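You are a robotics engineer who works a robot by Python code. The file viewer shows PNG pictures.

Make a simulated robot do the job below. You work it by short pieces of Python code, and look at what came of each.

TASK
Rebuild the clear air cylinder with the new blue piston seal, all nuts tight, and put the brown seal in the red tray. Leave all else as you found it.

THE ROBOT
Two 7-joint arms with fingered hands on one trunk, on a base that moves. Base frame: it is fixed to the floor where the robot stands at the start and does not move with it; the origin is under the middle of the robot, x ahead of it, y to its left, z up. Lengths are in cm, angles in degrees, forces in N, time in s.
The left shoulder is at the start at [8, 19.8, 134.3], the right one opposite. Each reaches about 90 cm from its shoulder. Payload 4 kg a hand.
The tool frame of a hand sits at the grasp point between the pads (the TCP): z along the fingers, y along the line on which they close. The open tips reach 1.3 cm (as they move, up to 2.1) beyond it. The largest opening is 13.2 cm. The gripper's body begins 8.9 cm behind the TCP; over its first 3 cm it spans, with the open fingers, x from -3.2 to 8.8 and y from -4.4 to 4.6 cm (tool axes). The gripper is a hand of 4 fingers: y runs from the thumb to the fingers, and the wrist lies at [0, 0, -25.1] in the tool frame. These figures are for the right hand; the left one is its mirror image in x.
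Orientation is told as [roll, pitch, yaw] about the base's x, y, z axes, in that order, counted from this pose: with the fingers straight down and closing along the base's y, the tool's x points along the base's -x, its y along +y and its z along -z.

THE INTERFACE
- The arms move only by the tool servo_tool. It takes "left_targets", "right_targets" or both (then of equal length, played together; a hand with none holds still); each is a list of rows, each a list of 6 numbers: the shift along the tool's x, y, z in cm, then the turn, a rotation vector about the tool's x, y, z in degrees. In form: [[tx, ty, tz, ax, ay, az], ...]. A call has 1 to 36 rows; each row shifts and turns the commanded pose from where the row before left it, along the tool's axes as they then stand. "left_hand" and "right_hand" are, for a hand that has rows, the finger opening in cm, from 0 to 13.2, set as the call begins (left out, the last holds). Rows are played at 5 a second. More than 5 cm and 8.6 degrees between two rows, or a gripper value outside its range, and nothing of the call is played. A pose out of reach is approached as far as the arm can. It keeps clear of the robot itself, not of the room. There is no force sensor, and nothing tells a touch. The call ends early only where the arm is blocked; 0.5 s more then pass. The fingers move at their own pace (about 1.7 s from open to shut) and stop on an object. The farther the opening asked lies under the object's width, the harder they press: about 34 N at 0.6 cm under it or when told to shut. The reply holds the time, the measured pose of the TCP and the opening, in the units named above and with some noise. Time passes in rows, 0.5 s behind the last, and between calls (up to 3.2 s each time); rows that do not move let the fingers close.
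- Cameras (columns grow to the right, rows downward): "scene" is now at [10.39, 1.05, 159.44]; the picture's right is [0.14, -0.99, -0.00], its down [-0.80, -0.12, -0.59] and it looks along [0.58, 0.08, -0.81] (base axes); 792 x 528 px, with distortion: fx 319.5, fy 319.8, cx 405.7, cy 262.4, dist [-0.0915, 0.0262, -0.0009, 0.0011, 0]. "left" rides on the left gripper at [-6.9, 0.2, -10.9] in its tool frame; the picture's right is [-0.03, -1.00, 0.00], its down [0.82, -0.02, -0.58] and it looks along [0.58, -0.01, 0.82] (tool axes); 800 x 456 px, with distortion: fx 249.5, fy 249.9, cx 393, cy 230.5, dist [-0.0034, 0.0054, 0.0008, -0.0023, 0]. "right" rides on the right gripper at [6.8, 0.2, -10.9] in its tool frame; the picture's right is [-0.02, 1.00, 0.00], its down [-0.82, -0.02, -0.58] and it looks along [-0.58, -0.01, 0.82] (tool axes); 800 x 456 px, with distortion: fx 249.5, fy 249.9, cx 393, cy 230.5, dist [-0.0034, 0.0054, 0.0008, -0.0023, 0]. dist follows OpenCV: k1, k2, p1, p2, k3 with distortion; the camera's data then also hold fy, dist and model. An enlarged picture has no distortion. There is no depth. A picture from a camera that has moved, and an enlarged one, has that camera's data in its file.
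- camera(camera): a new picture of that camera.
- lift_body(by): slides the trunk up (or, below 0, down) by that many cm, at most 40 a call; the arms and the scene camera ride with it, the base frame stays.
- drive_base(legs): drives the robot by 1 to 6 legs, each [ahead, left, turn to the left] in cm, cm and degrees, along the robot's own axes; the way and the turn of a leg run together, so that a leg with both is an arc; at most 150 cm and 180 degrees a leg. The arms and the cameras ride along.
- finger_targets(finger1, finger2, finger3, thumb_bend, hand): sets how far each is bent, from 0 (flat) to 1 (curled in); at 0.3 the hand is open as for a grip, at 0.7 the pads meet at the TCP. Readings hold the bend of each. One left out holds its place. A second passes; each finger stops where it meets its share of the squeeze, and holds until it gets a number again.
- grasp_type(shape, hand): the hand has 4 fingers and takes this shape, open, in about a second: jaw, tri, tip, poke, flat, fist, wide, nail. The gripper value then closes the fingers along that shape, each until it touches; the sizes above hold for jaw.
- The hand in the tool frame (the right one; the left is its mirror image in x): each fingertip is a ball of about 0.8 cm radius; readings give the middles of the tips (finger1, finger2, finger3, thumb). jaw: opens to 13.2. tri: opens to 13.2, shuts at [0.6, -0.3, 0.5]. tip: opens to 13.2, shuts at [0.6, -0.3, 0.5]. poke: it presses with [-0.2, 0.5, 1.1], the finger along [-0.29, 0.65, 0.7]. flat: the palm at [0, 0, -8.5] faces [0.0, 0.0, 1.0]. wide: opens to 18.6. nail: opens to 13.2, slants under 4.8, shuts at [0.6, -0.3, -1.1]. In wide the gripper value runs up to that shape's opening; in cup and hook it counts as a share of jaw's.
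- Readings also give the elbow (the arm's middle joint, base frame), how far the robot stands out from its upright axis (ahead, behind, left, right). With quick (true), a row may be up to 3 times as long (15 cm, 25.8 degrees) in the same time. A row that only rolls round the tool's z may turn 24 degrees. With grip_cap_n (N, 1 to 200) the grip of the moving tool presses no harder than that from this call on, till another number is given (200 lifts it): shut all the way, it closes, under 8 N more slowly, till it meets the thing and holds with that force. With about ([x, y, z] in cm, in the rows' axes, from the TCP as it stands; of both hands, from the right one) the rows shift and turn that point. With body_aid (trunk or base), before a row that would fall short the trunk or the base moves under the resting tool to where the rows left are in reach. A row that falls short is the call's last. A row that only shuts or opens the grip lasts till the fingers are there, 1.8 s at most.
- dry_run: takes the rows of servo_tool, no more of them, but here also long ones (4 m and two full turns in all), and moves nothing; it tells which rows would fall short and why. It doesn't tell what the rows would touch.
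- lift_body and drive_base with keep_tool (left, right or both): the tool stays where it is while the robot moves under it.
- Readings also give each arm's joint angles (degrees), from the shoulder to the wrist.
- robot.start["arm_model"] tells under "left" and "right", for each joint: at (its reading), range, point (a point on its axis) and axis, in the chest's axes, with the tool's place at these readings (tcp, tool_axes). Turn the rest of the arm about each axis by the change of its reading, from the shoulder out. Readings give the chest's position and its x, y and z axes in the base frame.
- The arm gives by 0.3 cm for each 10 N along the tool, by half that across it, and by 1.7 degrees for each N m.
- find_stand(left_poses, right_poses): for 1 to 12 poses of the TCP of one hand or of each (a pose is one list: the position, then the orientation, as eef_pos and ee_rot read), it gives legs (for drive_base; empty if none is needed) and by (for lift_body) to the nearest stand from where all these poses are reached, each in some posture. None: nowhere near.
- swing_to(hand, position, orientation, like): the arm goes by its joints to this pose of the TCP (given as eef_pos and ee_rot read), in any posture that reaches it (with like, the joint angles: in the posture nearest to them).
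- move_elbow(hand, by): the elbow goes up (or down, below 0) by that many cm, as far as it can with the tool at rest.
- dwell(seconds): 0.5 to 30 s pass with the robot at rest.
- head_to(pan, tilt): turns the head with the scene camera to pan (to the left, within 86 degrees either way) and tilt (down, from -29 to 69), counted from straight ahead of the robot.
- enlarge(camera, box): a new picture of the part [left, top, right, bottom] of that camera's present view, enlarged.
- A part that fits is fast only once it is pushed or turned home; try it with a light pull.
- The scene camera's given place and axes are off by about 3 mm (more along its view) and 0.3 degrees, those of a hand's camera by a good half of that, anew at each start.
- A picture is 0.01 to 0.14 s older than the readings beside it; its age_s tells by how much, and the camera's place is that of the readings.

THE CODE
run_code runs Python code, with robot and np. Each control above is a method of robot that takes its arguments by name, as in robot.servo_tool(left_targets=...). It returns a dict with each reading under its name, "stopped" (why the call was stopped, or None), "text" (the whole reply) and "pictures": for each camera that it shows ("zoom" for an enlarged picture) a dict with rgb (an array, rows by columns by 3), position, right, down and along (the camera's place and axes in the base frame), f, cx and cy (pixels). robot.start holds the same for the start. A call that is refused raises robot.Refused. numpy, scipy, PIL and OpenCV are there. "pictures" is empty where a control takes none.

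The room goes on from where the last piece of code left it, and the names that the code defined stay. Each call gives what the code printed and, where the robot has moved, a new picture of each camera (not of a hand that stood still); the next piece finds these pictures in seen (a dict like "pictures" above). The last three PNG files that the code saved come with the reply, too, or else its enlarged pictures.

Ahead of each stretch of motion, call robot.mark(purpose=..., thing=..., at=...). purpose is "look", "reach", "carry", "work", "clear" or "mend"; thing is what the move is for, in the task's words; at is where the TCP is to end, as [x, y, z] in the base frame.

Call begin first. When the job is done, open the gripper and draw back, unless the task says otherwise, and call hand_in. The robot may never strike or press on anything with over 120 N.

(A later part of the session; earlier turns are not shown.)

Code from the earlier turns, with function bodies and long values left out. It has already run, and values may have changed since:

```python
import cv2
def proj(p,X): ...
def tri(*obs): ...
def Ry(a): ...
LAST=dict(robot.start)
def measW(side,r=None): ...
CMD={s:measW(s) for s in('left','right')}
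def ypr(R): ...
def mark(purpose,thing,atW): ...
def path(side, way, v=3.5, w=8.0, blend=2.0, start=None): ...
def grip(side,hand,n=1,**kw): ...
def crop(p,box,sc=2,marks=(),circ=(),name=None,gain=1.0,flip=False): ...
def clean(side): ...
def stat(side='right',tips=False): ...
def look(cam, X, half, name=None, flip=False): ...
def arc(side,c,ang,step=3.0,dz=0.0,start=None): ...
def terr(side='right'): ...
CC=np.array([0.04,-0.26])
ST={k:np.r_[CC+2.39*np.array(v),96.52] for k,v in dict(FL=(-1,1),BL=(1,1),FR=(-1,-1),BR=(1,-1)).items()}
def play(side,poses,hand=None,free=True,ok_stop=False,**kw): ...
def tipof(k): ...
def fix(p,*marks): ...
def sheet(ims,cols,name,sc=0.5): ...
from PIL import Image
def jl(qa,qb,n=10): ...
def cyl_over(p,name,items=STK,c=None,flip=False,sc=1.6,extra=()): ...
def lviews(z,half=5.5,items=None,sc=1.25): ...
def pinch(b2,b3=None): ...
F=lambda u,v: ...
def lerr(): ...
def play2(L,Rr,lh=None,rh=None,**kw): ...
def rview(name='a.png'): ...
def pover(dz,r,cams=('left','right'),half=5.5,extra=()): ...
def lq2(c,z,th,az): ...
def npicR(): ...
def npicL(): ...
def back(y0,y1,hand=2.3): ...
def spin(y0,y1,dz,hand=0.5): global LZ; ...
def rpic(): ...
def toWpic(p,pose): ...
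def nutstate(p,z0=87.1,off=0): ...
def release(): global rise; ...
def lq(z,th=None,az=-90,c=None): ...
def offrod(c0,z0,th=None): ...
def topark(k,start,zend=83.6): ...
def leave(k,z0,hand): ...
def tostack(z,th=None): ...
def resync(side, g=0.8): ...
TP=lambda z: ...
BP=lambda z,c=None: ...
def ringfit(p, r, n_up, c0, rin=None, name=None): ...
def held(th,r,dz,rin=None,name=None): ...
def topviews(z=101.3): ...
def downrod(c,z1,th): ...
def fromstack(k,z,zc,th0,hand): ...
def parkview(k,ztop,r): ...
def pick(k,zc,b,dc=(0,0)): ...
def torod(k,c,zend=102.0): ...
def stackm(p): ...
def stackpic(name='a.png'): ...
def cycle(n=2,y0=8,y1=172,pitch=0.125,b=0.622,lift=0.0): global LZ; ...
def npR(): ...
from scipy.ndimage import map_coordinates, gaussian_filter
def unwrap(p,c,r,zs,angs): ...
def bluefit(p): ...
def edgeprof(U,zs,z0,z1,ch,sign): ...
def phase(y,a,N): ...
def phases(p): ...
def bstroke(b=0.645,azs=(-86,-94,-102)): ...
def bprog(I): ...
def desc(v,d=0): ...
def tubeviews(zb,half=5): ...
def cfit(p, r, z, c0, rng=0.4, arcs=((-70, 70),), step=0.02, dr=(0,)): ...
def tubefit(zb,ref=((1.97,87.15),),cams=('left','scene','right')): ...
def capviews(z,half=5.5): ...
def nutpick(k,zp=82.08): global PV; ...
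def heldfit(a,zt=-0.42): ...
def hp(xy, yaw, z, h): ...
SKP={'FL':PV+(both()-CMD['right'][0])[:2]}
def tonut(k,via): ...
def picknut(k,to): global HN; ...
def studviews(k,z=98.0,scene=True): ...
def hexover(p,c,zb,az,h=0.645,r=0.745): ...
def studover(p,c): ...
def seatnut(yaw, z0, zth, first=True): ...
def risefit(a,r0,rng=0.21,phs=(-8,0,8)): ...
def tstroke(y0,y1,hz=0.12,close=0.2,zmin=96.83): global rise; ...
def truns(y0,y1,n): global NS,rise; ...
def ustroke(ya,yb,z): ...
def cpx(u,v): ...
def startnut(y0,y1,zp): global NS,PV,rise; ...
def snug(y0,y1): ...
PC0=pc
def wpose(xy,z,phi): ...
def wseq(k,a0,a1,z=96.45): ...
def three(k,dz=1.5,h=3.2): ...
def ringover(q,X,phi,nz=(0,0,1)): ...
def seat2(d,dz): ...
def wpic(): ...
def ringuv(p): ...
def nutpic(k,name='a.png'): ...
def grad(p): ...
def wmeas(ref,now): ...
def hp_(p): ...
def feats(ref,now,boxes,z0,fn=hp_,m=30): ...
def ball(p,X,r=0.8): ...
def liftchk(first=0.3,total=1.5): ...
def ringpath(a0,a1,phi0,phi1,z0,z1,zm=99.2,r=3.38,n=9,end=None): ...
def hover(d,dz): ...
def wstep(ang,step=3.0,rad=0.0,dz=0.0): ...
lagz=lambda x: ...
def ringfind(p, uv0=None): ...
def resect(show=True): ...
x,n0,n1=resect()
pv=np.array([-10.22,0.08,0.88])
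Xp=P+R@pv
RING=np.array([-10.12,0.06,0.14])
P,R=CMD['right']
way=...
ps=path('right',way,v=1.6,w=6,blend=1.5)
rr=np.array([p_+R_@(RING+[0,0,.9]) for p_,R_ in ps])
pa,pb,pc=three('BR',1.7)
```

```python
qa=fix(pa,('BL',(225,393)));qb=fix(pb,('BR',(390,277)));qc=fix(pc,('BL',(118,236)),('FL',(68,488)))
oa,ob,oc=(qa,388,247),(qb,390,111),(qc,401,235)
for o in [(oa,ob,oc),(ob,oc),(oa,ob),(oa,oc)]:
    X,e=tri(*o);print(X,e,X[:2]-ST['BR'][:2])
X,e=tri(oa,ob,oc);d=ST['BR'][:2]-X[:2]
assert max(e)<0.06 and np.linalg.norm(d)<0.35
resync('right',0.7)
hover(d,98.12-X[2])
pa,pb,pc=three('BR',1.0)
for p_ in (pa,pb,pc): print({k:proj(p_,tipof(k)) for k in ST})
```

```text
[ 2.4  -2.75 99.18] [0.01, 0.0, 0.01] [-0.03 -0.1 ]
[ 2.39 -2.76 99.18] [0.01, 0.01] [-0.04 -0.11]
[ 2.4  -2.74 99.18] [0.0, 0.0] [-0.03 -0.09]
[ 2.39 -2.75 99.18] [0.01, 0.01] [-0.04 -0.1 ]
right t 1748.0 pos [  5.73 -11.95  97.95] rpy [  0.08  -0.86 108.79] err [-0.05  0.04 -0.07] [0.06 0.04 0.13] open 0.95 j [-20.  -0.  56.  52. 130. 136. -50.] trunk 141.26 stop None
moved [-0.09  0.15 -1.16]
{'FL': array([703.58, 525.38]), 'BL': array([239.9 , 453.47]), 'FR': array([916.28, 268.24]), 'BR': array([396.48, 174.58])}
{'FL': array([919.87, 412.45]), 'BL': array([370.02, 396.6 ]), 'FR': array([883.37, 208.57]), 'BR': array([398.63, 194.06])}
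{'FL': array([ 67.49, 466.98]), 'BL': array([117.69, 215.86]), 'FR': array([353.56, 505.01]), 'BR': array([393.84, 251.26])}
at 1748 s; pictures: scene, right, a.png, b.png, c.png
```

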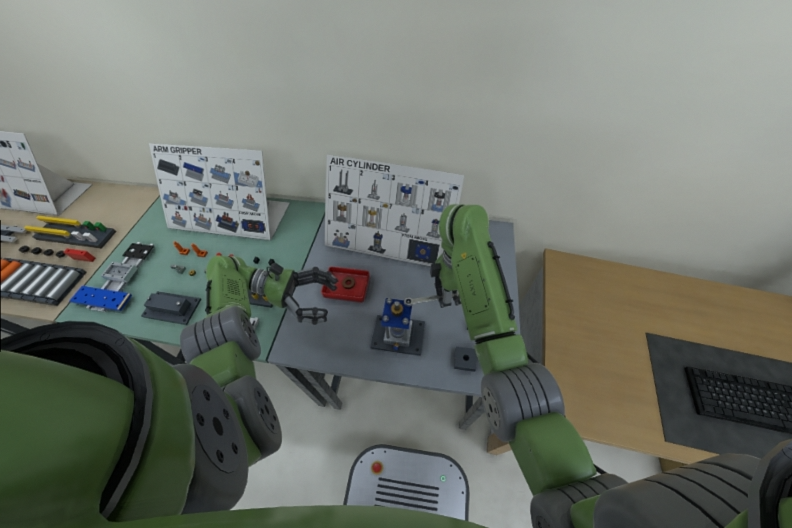

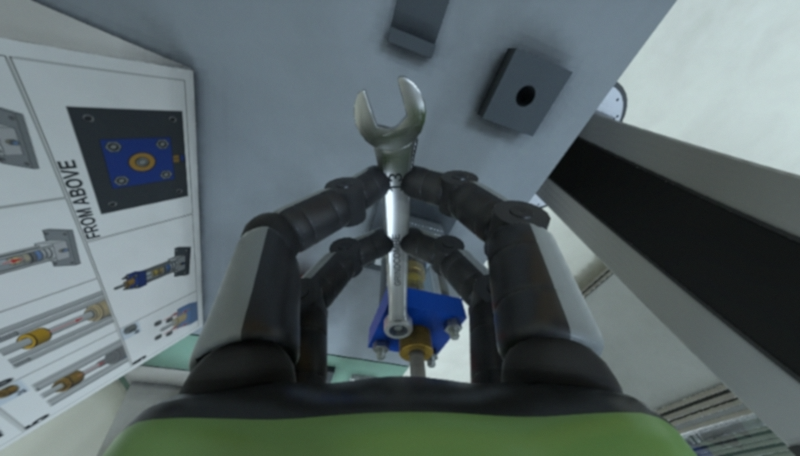

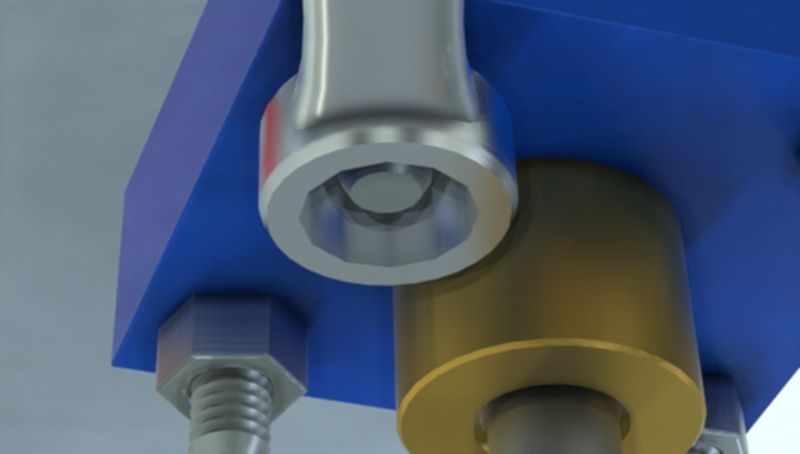

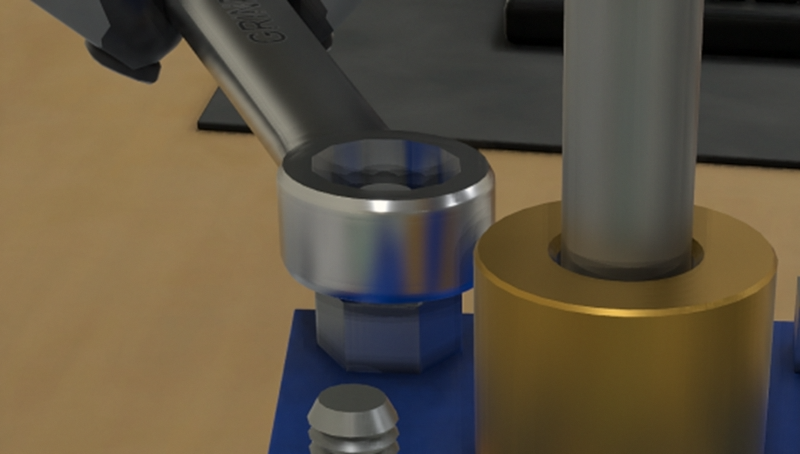

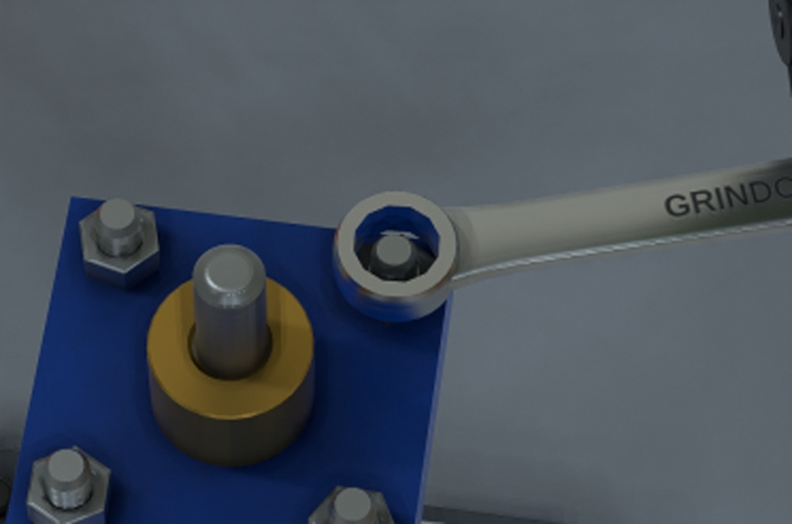

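```python
qa=fix(pa,('BR',(386,192)));qb=fix(pb,('BR',(386,194)));qc=fix(pc,('BR',(394,250)))
oa,ob,oc=(qa,389,215),(qb,386,165),(qc,396,243)
for o in [(oa,ob,oc),(ob,oc),(oa,ob),(oa,oc)]:
    X,e=tri(*o);print(X,e,X[:2]-ST['BR'][:2])
X,e=tri(oa,ob,oc);d=ST['BR'][:2]-X[:2]
assert max(e)<0.05 and np.linalg.norm(d)<0.1
Pm=clean('right')[0]
seat2(d,97.46-X[2]);print(clean('right')[0]-Pm)
x,_,_=resect();
pa,pb,pc=three('BR',0.8)
```

```text
[ 2.43 -2.69 98.05] [0.01, 0.01, 0.01] [-0.   -0.04]
[ 2.43 -2.68 98.05] [0.01, 0.01] [ 0.   -0.03]
[ 2.42 -2.69 98.05] [0.0, 0.0] [-0.01 -0.04]
[ 2.43 -2.69 98.05] [0.01, 0.01] [ 0.   -0.04]
right t 1749.6 pos [  5.76 -11.96  97.5 ] rpy [ -0.02  -1.09 108.7 ] err [-0.02 -0.01  0.06] [0.31 0.02 0.04] open 0.95 j [-20.   0.  55.  52. 131. 135. -49.] trunk 141.26 stop None
  tips [[1.82, 1.1, 0.39], [-1.87, 1.04, 0.34], [-1.9, -0.86, 0.29], [2.0, -0.85, 0.36]] [0.69, 0.7, 0.7, 0.68]
(array([-0.  ,  0.02, -0.06]), array([ 0.08, -0.29, -0.04]))
[ 0.03 -0.01 -0.45]
scores [0.85, 0.77, 0.84, 0.82, 0.92, 0.89, 1] res [ 0.7  0.2 -0.2 -0.2 -0.1 -0.2 -0.3  0.2 -0.4 -0.1 -0.6  0.1  0.8 -0.1]
shift [ 0.16 -0.04 -0.14] pitch,yaw [-1.27 -1.4 ] ring [-10.26   0.06  -0.17]
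at 1750 s; pictures: scene, right, a.png, b.png, c.png
```

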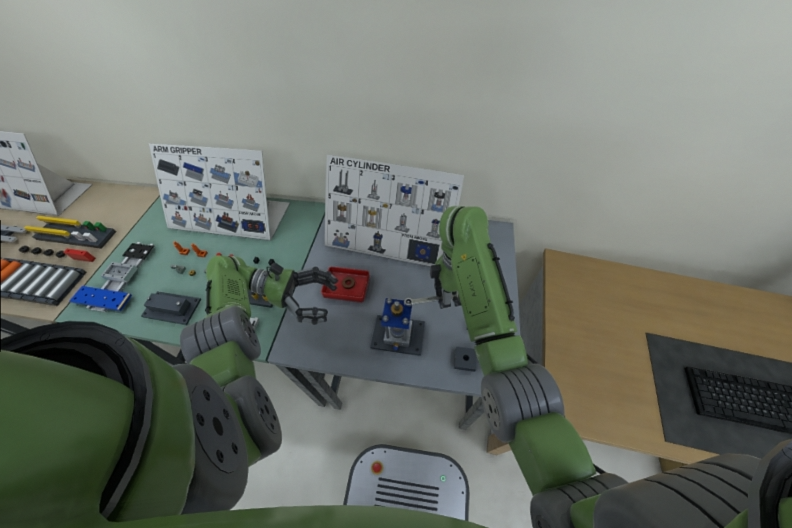

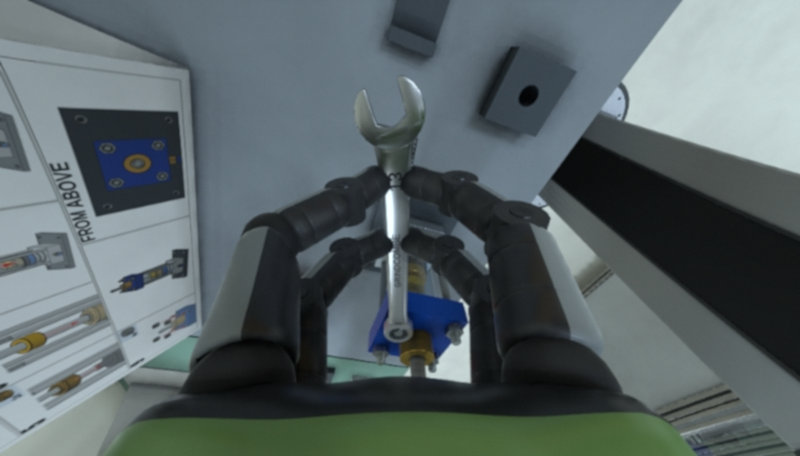

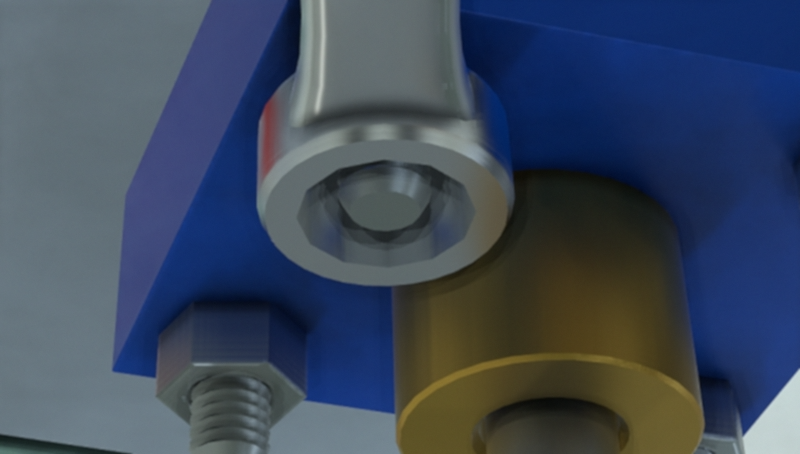

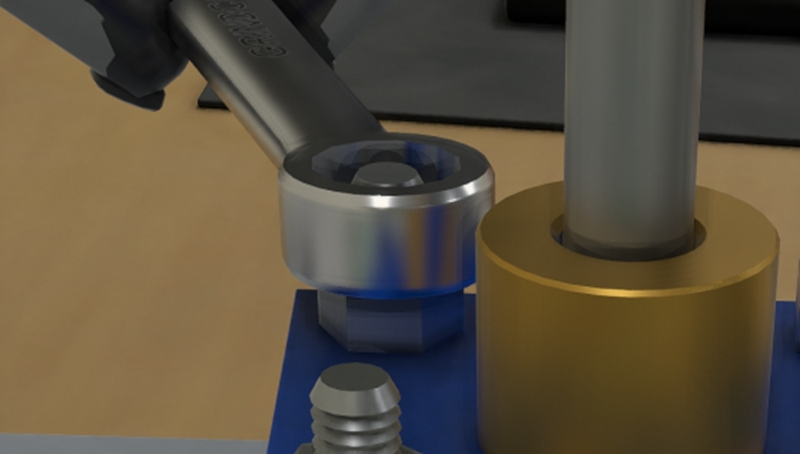

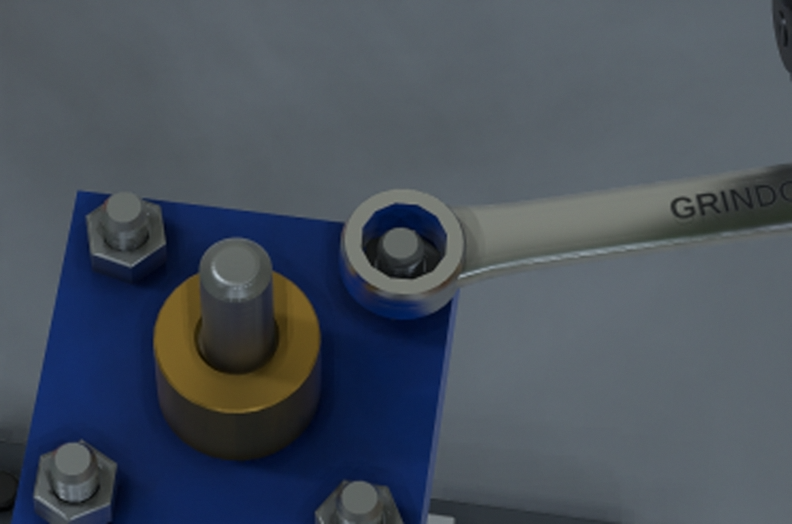

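```python
qa=fix(pa,('BR',(386,211)));qb=fix(pb,('BR',(386,174)));qc=fix(pc,('BR',(401,243)))
oa,ob,oc=(qa,385,214),(qb,386,163),(qc,403,242)
for o in [(oa,ob,oc),(ob,oc),(oa,ob),(oa,oc)]:
    X,e=tri(*o);print(X,e,X[:2]-ST['BR'][:2])
X,e=tri(oa,ob,oc)
crop(qc,(330,175,480,330),6,circ=ringover(qc,X,-71.3)[:1],name='c.png',gain=1.4)
crop(qb,(260,110,520,370),3.5,circ=ringover(qb,X,-71.3)[:1]+hexover(qb,ST['BR'],96.39,48.7),name='b.png',gain=1.8)
crop(qa,(240,110,530,300),3.5,circ=ringover(qa,X,-71.3)[:1],name='a.png',gain=1.4);
```

```text
[ 2.44 -2.69 97.88] [0.02, 0.02, 0.02] [ 0.01 -0.04]
[ 2.42 -2.68 97.89] [0.01, 0.01] [-0.01 -0.03]
[ 2.45 -2.71 97.88] [0.01, 0.01] [ 0.02 -0.06]
[ 2.44 -2.68 97.85] [0.01, 0.01] [ 0.01 -0.03]
at 1750 s; pictures: c.png, b.png, a.png
```

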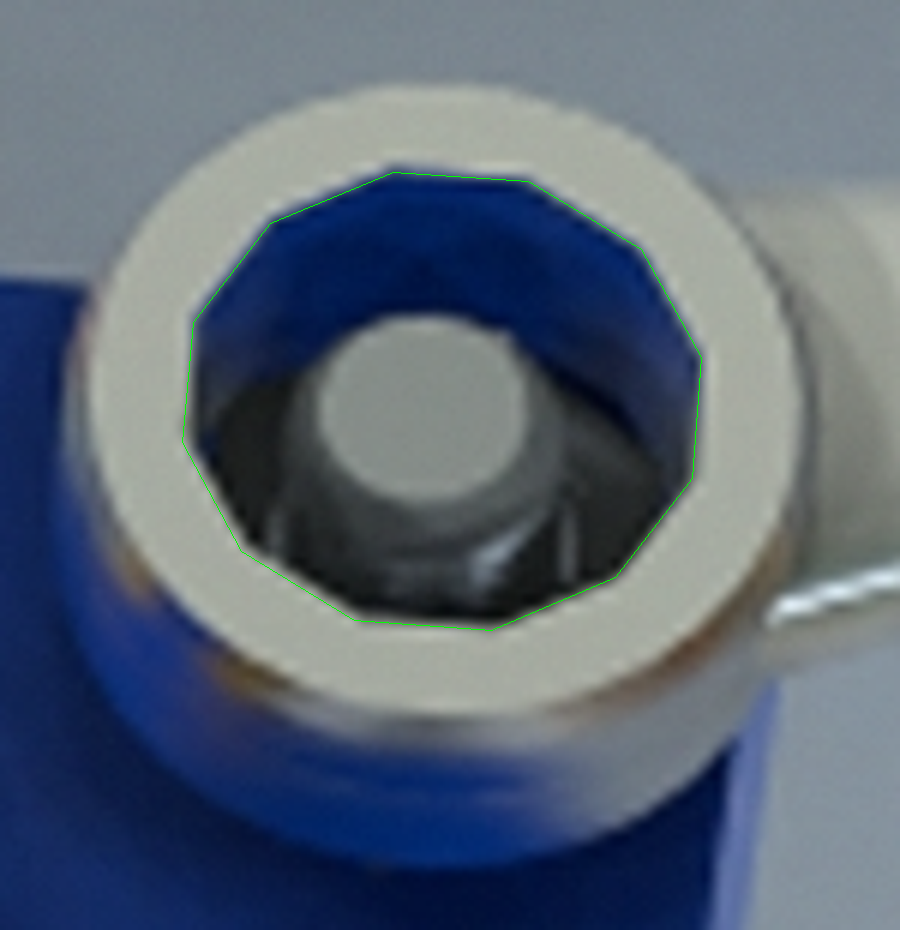

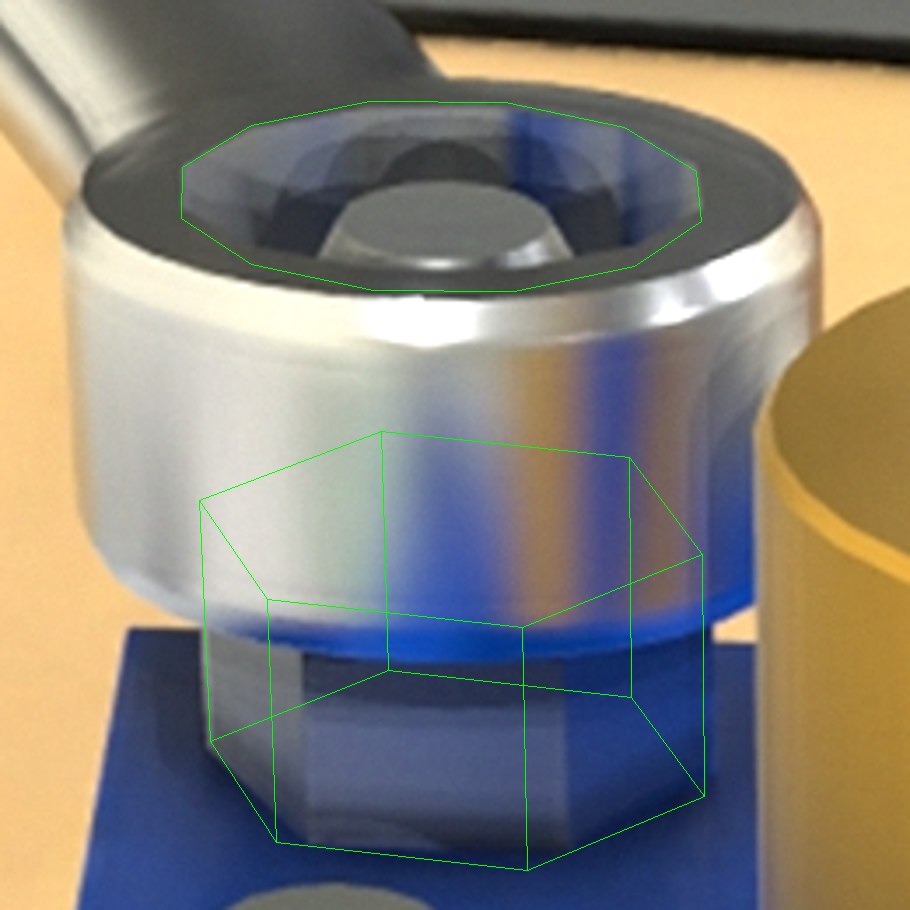

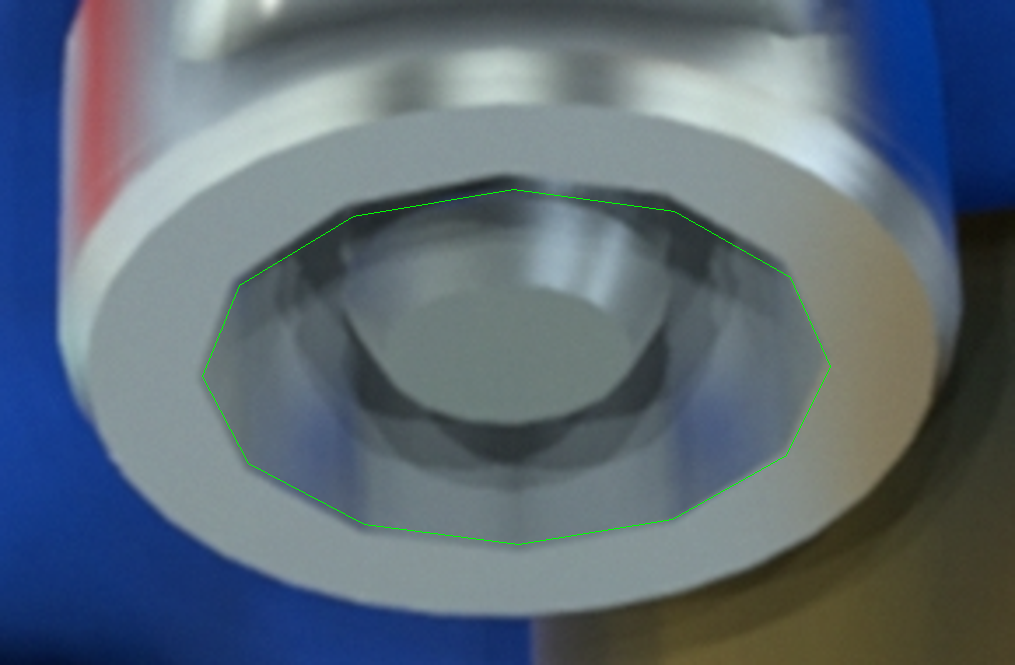

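```python
def hexphase(p,k,ztop=97.03,c0=None):
    # edge fit of the nut's top outline: centre and phase
    im=cv2.GaussianBlur(np.log(p['rgb'].astype(np.float32)+20),(0,0),1.0)
    G=np.sqrt((cv2.Sobel(im,cv2.CV_32F,1,0)**2+cv2.Sobel(im,cv2.CV_32F,0,1)**2).sum(2))**0.5
    best=(-1,);t=np.linspace(0.05,0.95,10)[:,None]
    for az in np.arange(0,60,1.0):
        an=np.radians(az+60*np.arange(7));V=np.c_[ST[k][0]+0.74*np.cos(an),ST[k][1]+0.74*np.sin(an),np.full(7,ztop)]
        U=proj(p,V);pts=np.concatenate([U[i]*(1-t)+U[i+1]*t for i in range(6)])
        for du in np.arange(-6,6.1,1):
            for dv in np.arange(-6,6.1,1):
                s=map_coordinates(G,[pts[:,1]+dv,pts[:,0]+du],order=1,mode='nearest').mean()
                if s>best[0]: best=(s,az,du,dv,U+[du,dv])
    return best
pn=look('scene',np.array([0.04,-0.26,96.8]),7)
ims=[]
for p_ in (PC0,pn):
    for k in ['BL','BR','FL','FR']:
        b=hexphase(p_,k);print(k,b[1:4],end='; ');u,v=proj(p_,ST[k]+[0,0,.5]).astype(int)
        ims.append(np.asarray(crop(p_,(u-55,v-55,u+55,v+55),3.5,circ=[b[4]],gain=1.6)))
    print()
sheet(ims,4,'a.png',1)
look('left',np.array([0,-0.26,97]),5,'b.png');
```

```text
BL (np.float64(15.0), np.float64(-1.0), np.float64(-3.0)); BR (np.float64(51.0), np.float64(0.0), np.float64(-2.0)); FL (np.float64(57.0), np.float64(-1.0), np.float64(-3.0)); FR (np.float64(37.0), np.float64(-1.0), np.float64(-2.0)); 
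BL (np.float64(17.0), np.float64(-1.0), np.float64(-2.0)); BR (np.float64(56.0), np.float64(-1.0), np.float64(-3.0)); FL (np.float64(2.0), np.float64(-1.0), np.float64(-1.0)); FR (np.float64(29.0), np.float64(-1.0), np.float64(-1.0));
at 1750 s; pictures: a.png, b.png
```

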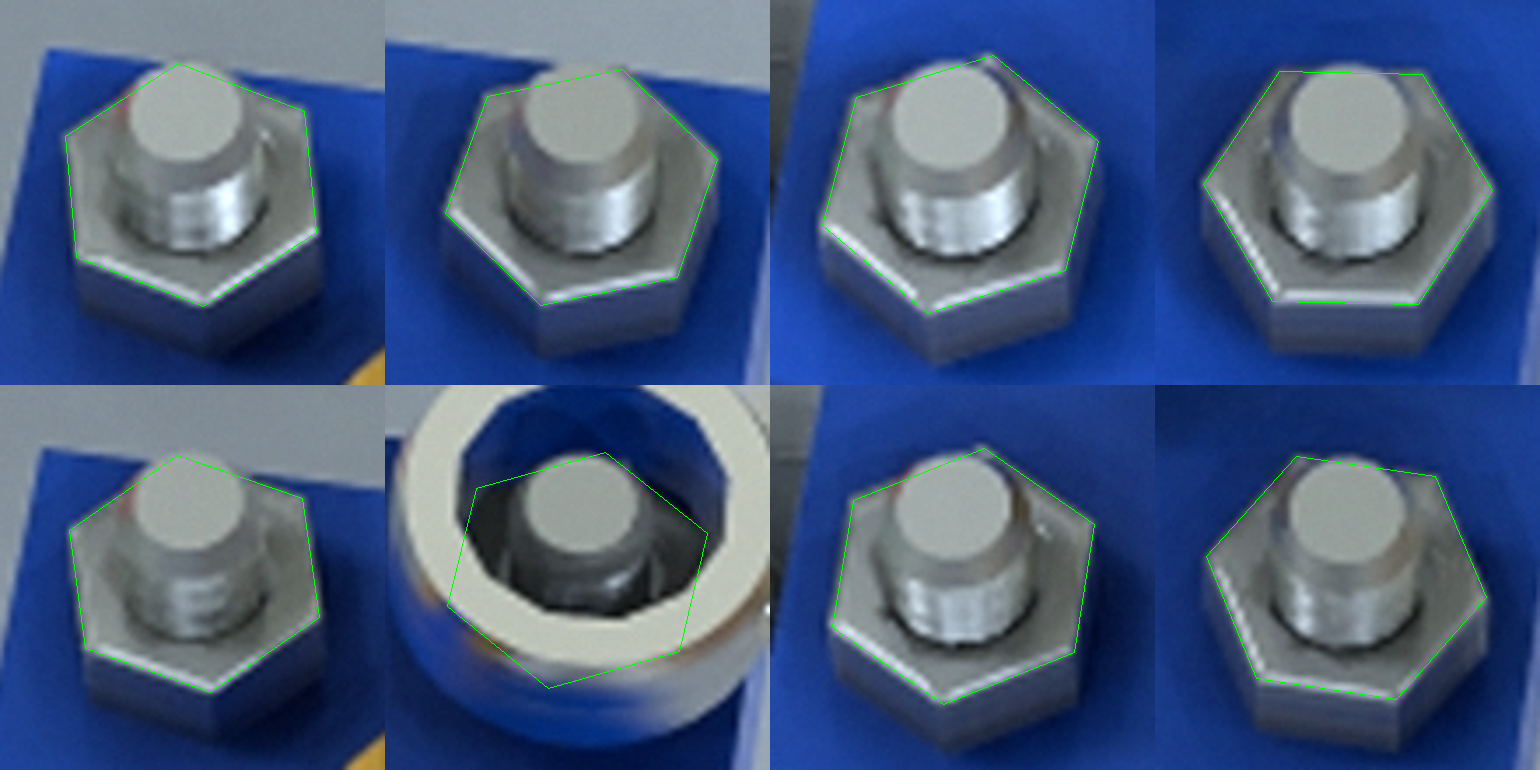

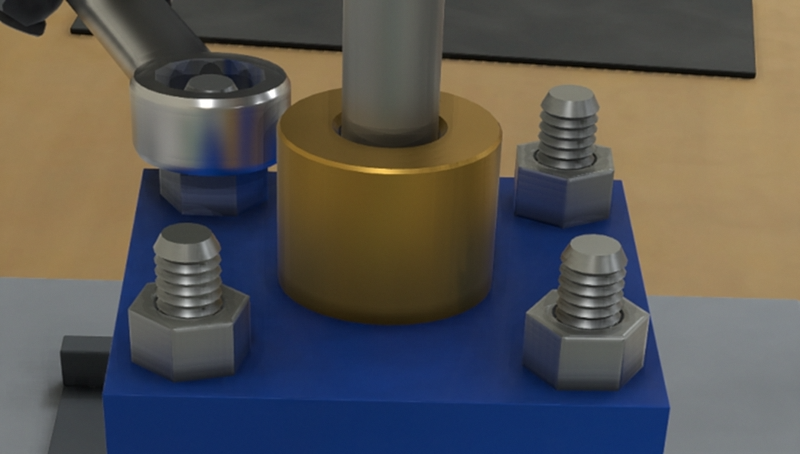

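```python
def phaseL(k,zs=(96.5,96.85),guess=None,show=None):
    p=look('left',ST[k]+[0,0,0.4],1.6)
    g=cv2.GaussianBlur(np.log(p['rgb'].astype(np.float32)+20),(0,0),1.0);G=np.sqrt((cv2.Sobel(g,cv2.CV_32F,1,0)**2).sum(2))**0.5
    va=np.degrees(np.arctan2(*(p['position'][:2]-ST[k][:2])[::-1]));best=(-1,);zz=np.linspace(*zs,12)
    for az in (np.arange(0,60,0.25) if guess is None else guess+np.arange(-8,8,0.25)):
        an=az+60*np.arange(6);rel_=(an-va+180)%360-180;s_=np.sin(np.radians(rel_))
        vis=[i for i in range(6) if abs(rel_[i])<75 or i in(np.argmax(s_),np.argmin(s_))]
        U=np.concatenate([proj(p,np.c_[np.full(12,ST[k][0]+0.742*np.cos(np.radians(an[i]))),np.full(12,ST[k][1]+0.742*np.sin(np.radians(an[i]))),zz]) for i in vis])
        for du in np.arange(-25,15,0.5):
            s=map_coordinates(G,[U[:,1]+4,U[:,0]+du],order=1,mode='nearest').mean()
            if s>best[0]: best=(s,az,du,U+[du,4])
    if show is not None:
        u,v=proj(p,ST[k]+[0,0,.3]).astype(int);show.append(np.asarray(crop(p,(u-120,v-110,u+100,v+70),1.7,marks=best[3][::11],gain=1.5)))
    return best[1]%60
sh=[];PHL=[(LAST['t'],{k:phaseL(k,(96.5,96.8),g,sh) for k,g in (('BL',17),('BR',57),('FL',62),('FR',29))})];print(PHL)
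sheet(sh,4,'a.png',1)
```

```text
[(1749.6, {'BL': np.float64(16.25), 'BR': np.float64(57.75), 'FL': np.float64(1.0), 'FR': np.float64(26.25)})]
at 1750 s; pictures: a.png
```

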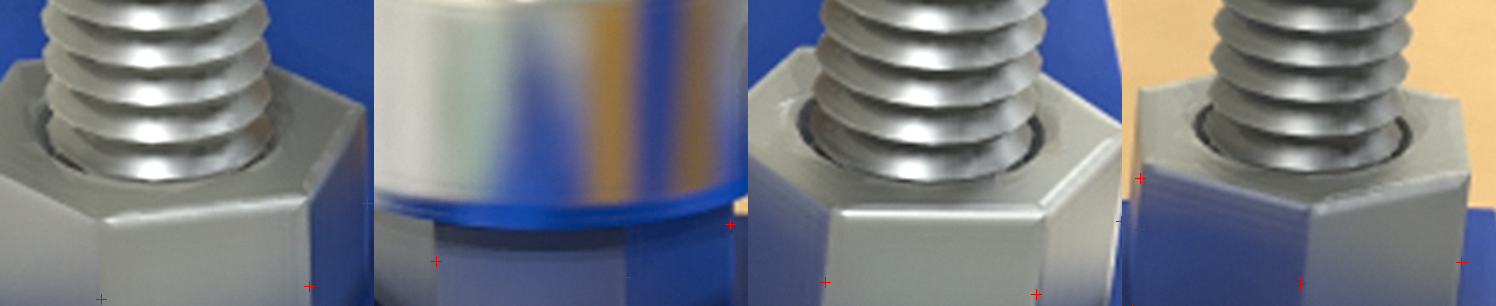

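```python
mark('mend','nut',wpose(SKP['BR'],96.5,-62.3)[0])
piv=(CMD['right'][0]+CMD['right'][1]@RING)[:2]
ps=arc('right',piv,9.0,2.3);ps=[(p_+[0,0.03*s,0.45*s],R_) for (p_,R_),s in zip(ps,(0.6,1,1,1))]
play('right',ps,free=False);stat('right')
x,_,_=resect();
pa,pb,pc=three('BR',1.0)
```

```text
right t 1750.9 pos [  7.06 -11.24  97.87] rpy [ -0.25  -0.65 117.48] err [-0.18  0.05 -0.02] [ 0.03 -0.35 -0.18] open 0.94 j [-20.   4.  54.  48. 132. 133. -56.] trunk 141.26 stop None
scores [0.96, 0.83, 0.79, 0.85, 0.92, 0.93, 1] res [ 0.8  0.  -0.1 -0.1 -0.1  0.2 -0.5  0.2 -0.4 -0.1 -0.7 -0.2  1.   0.1]
shift [ 0.13 -0.04 -0.17] pitch,yaw [ 0.52 -1.63] ring [-10.28   0.1    0.13]
at 1752 s; pictures: scene, right, a.png, b.png, c.png
```

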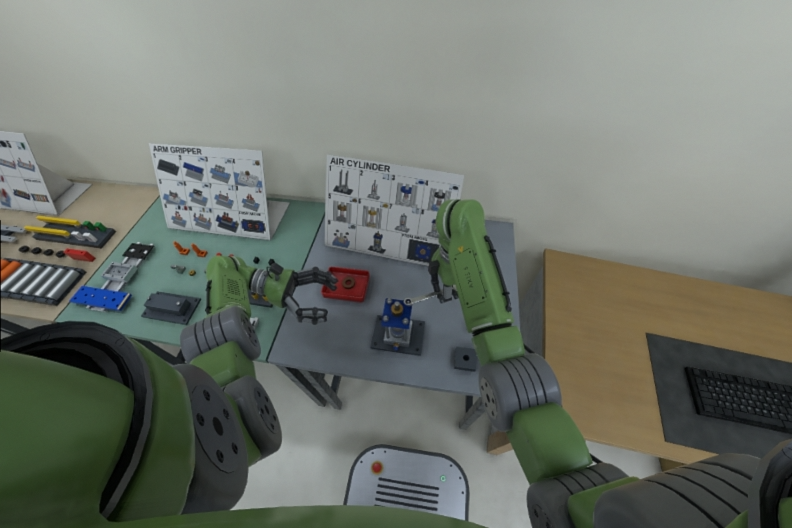

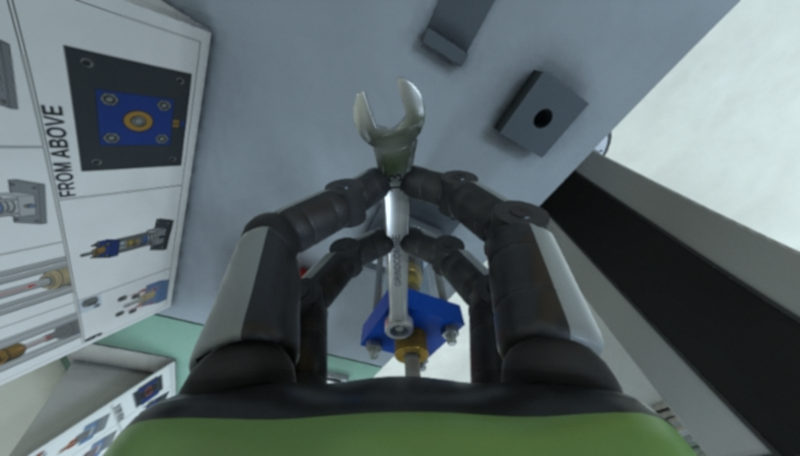

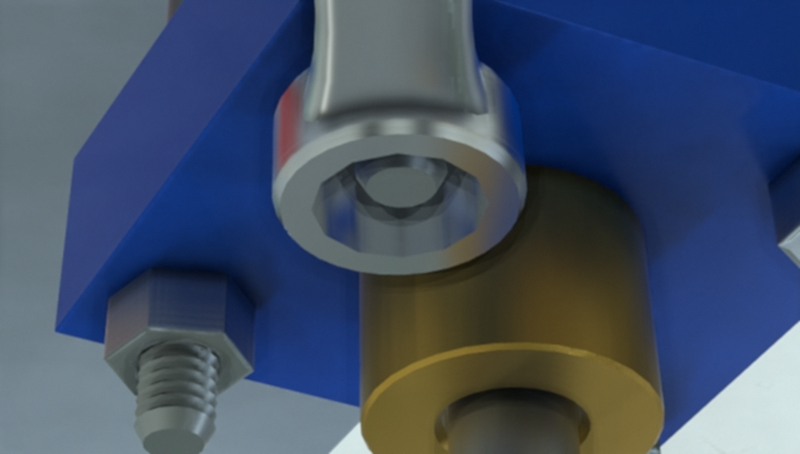

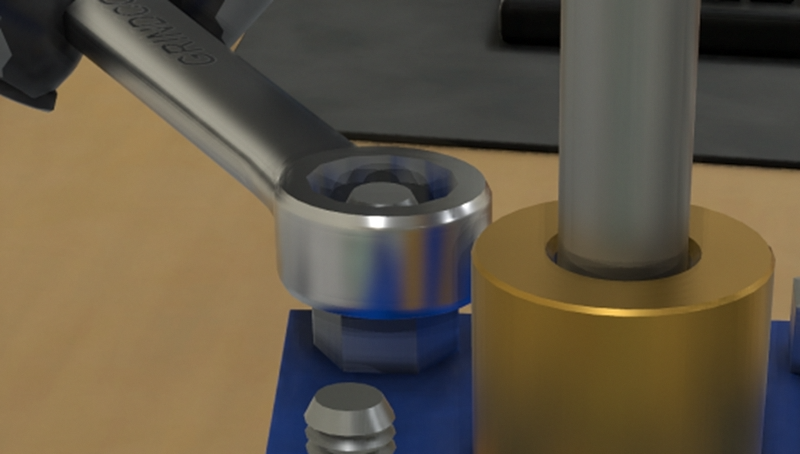

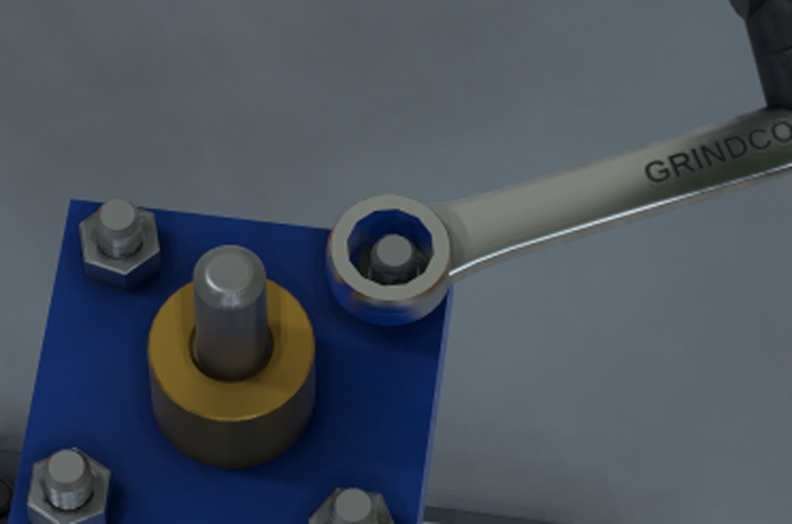

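```python
qa=fix(pa,('BR',(401,187)));qb=fix(pb,('BR',(382,193)));qc=fix(pc,('BR',(395,249)))
oa,ob,oc=(qa,399,205),(qb,383,181),(qc,390,247)
for o in [(oa,ob,oc),(ob,oc),(oa,ob),(oa,oc)]:
    X,e=tri(*o);print(X,e,X[:2]-ST['BR'][:2])
X,e=tri(oa,ob,oc);d=ST['BR'][:2]-X[:2]
assert max(e)<0.05 and np.linalg.norm(d)<0.12
Pm=clean('right')[0]
seat2(d,97.45-X[2]);print(clean('right')[0]-Pm)
x,_,_=resect();
pa,pb,pc=three('BR',0.8)
```

```text
[ 2.4  -2.57 97.93] [0.01, 0.01, 0.01] [-0.03  0.08]
[ 2.4  -2.57 97.93] [0.01, 0.01] [-0.03  0.08]
[ 2.41 -2.58 97.93] [0.0, 0.0] [-0.02  0.07]
[ 2.4  -2.56 97.92] [0.01, 0.01] [-0.03  0.09]
right t 1753.3 pos [  7.23 -11.32  97.32] rpy [ -0.29  -0.81 117.45] err [-0.04  0.05 -0.09] [ 0.18 -0.31 -0.21] open 0.94 j [-20.   4.  53.  48. 132. 132. -56.] trunk 141.26 stop None
  tips [[1.83, 0.99, 0.4], [-1.87, 1.04, 0.34], [-1.9, -0.86, 0.29], [1.78, -1.02, 0.43]] [0.69, 0.7, 0.7, 0.68]
(array([-0.06,  0.01,  0.09]), array([ 0.36, -0.02,  0.21]))
[ 0.17 -0.08 -0.55]
scores [0.94, 0.82, 0.77, 0.85, 0.93, 0.91, 1] res [ 0.8  0.  -0.1 -0.1 -0.1  0.1 -0.5  0.2 -0.4 -0.1 -0.8 -0.1  1.   0. ]
shift [ 0.12 -0.04 -0.16] pitch,yaw [ 0.34 -1.86] ring [-10.29   0.14   0.1 ]
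at 1753 s; pictures: scene, right, a.png, b.png, c.png
```

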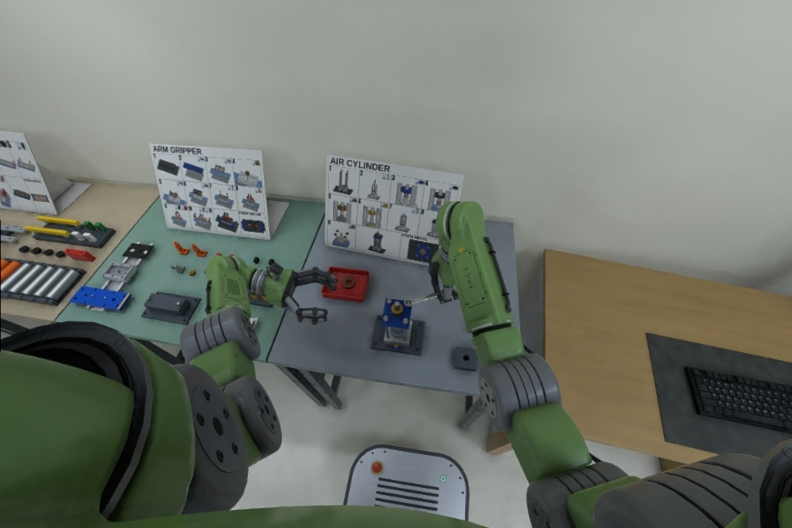

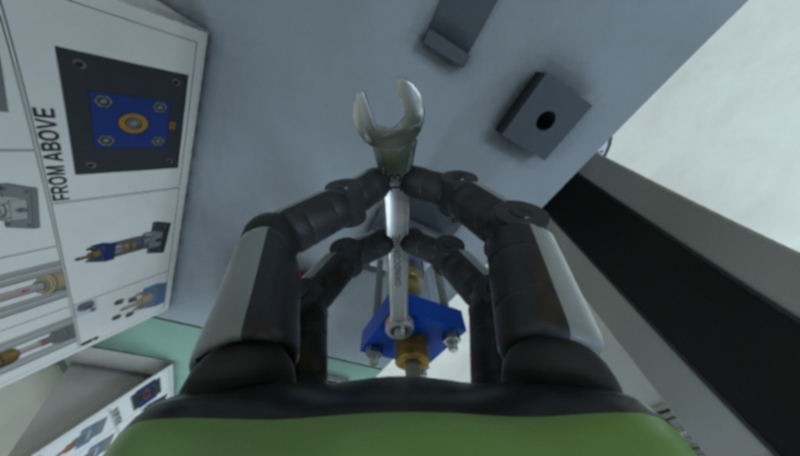

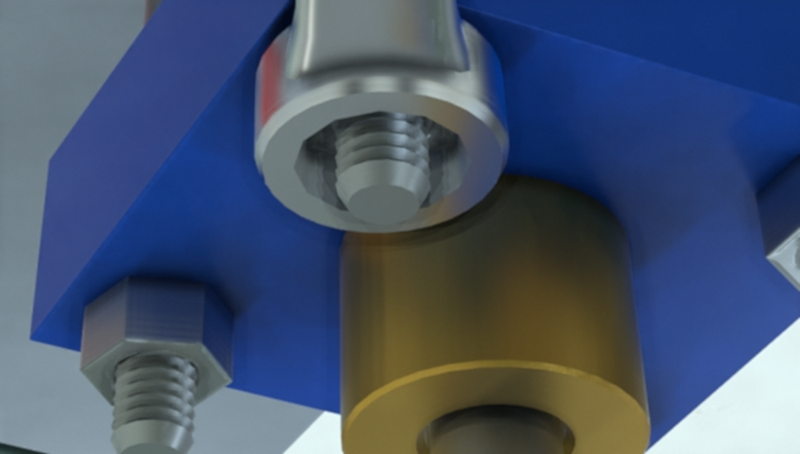

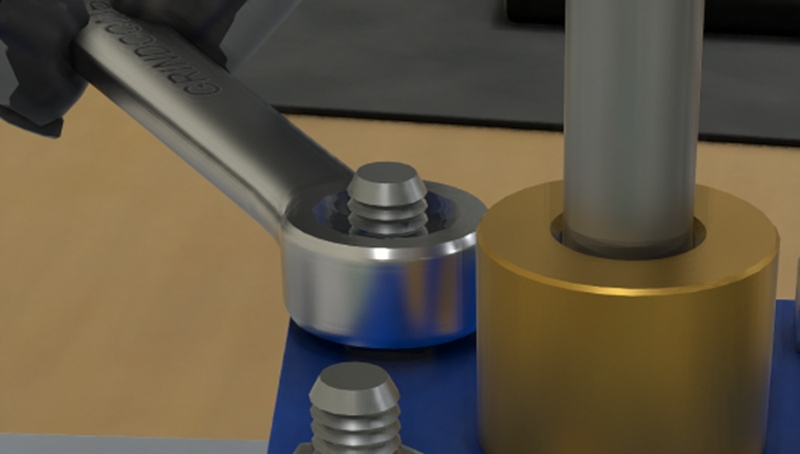

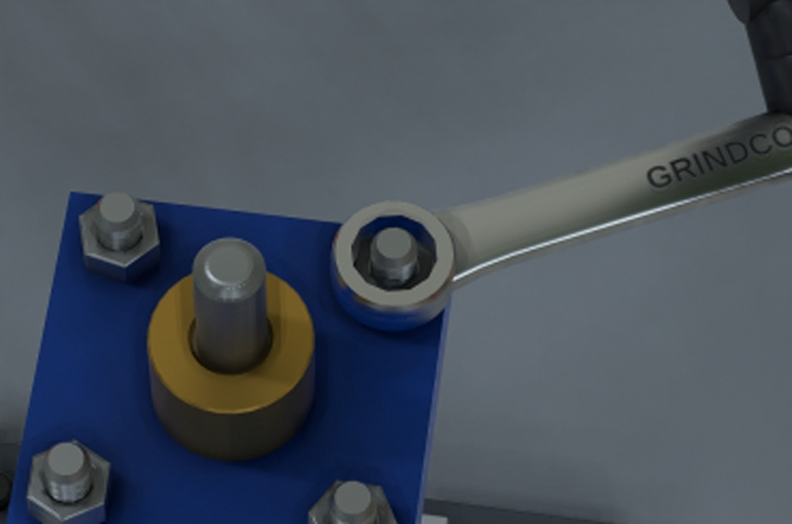

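```python
RING=np.array([-10.1,0.1,0.11]);RZ0=0.11
lagz=lambda x:0.2+x[2]+np.radians(x[3])*10.4-RZ0
resync('right',1.0)
piv=(CMD['right'][0]+CMD['right'][1]@RING)[:2];print(piv,ypr(CMD['right'][1]))
mark('work','nut',arc('right',piv,-71,71)[-1][0])
em,x=wstep(-44)
em,x=wstep(-19,rad=0.6*em[0],dz=-0.7*np.clip(lagz(x),-.2,.2))
if em[1]>-0.7: em,x=wstep(-5,2.5,rad=0.5*em[0],dz=-0.5*np.clip(lagz(x),-.2,.2))
nutpic('BR');
```

```text
[ 2.5 -2.4] [ -0.3   -0.81 117.48]
phi cmd -106.5 e [ 0.07 -0.37 -0.18] e2 [-0.1  -0.42 -0.  ] r [ 0.13  0.04 -0.68] tips [0.92, 1.04, -0.86, -1.07]
shift [ 0.12 -0.15 -0.2 ] pitch,yaw [ 1.32 -3.84] ring [-10.27   0.39   0.24]
phi cmd -125.5 e [-0.08 -0.65 -0.21] e2 [-0.02 -0.54 -0.06] r [ 0.39 -0.   -0.41] tips [0.78, 1.04, -0.86, -1.22]
shift [ 0.12 -0.18 -0.21] pitch,yaw [ 1.31 -4.71] ring [-10.26   0.52   0.23]
phi cmd -130.5 e [ 0.   -0.64 -0.14] e2 [-0.13 -0.53 -0.2 ] r [ 0.49 -0.02 -0.55] tips [0.78, 0.89, -0.88, -1.22]
shift [ 0.12 -0.19 -0.21] pitch,yaw [ 1.16 -4.65] ring [-10.27   0.5    0.2 ]
at 1759 s; pictures: scene, right, a.png
```

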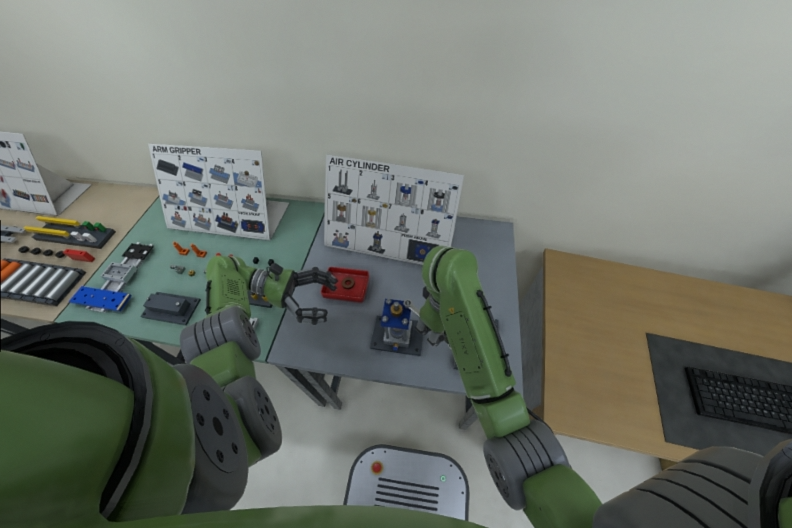

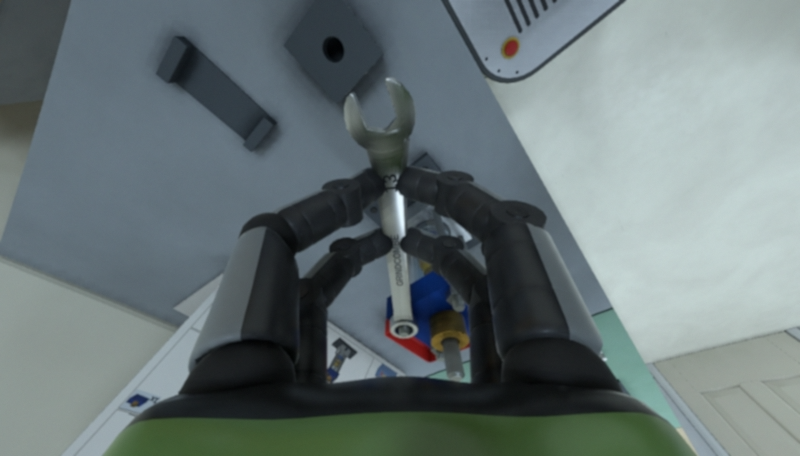

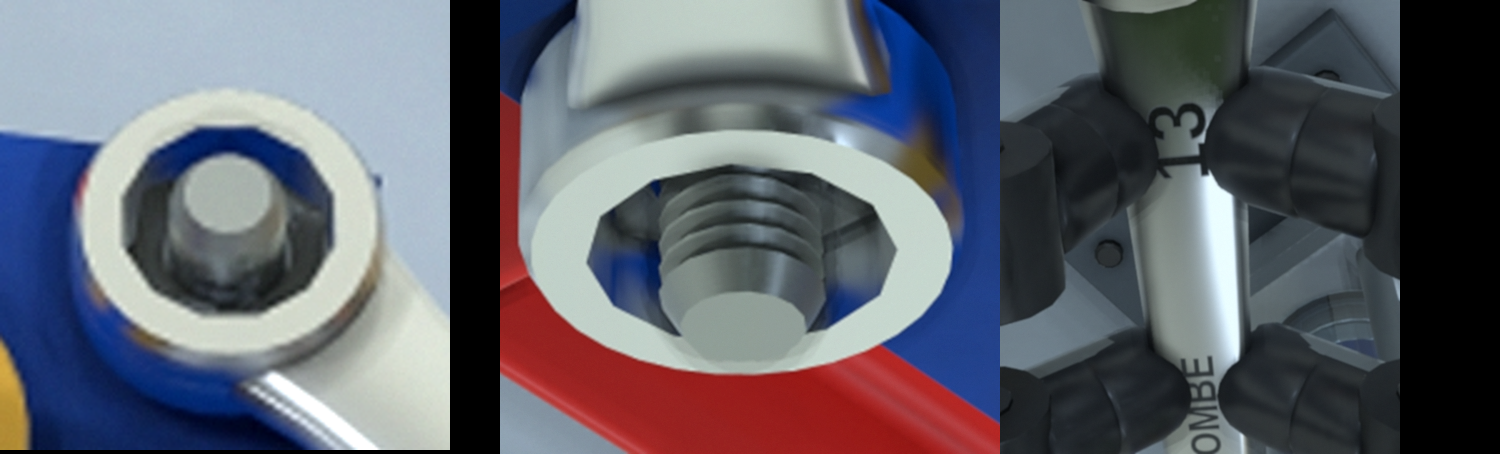

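```python
em,x=wstep(-3.5,1.8,rad=0.5*em[0],dz=-0.5*np.clip(lagz(x),-.2,.2))
nutpic('BR');
```

```text
phi cmd -134.0 e [ 0.02 -0.73 -0.18] e2 [ 0.08 -0.73 -0.28] r [ 0.46 -0.16 -0.87] tips [0.78, 1.05, -0.86, -1.22]
shift [ 0.13 -0.2  -0.21] pitch,yaw [ 1.14 -5.03] ring [-10.25   0.56   0.2 ]
at 1760 s; pictures: scene, right, a.png
```

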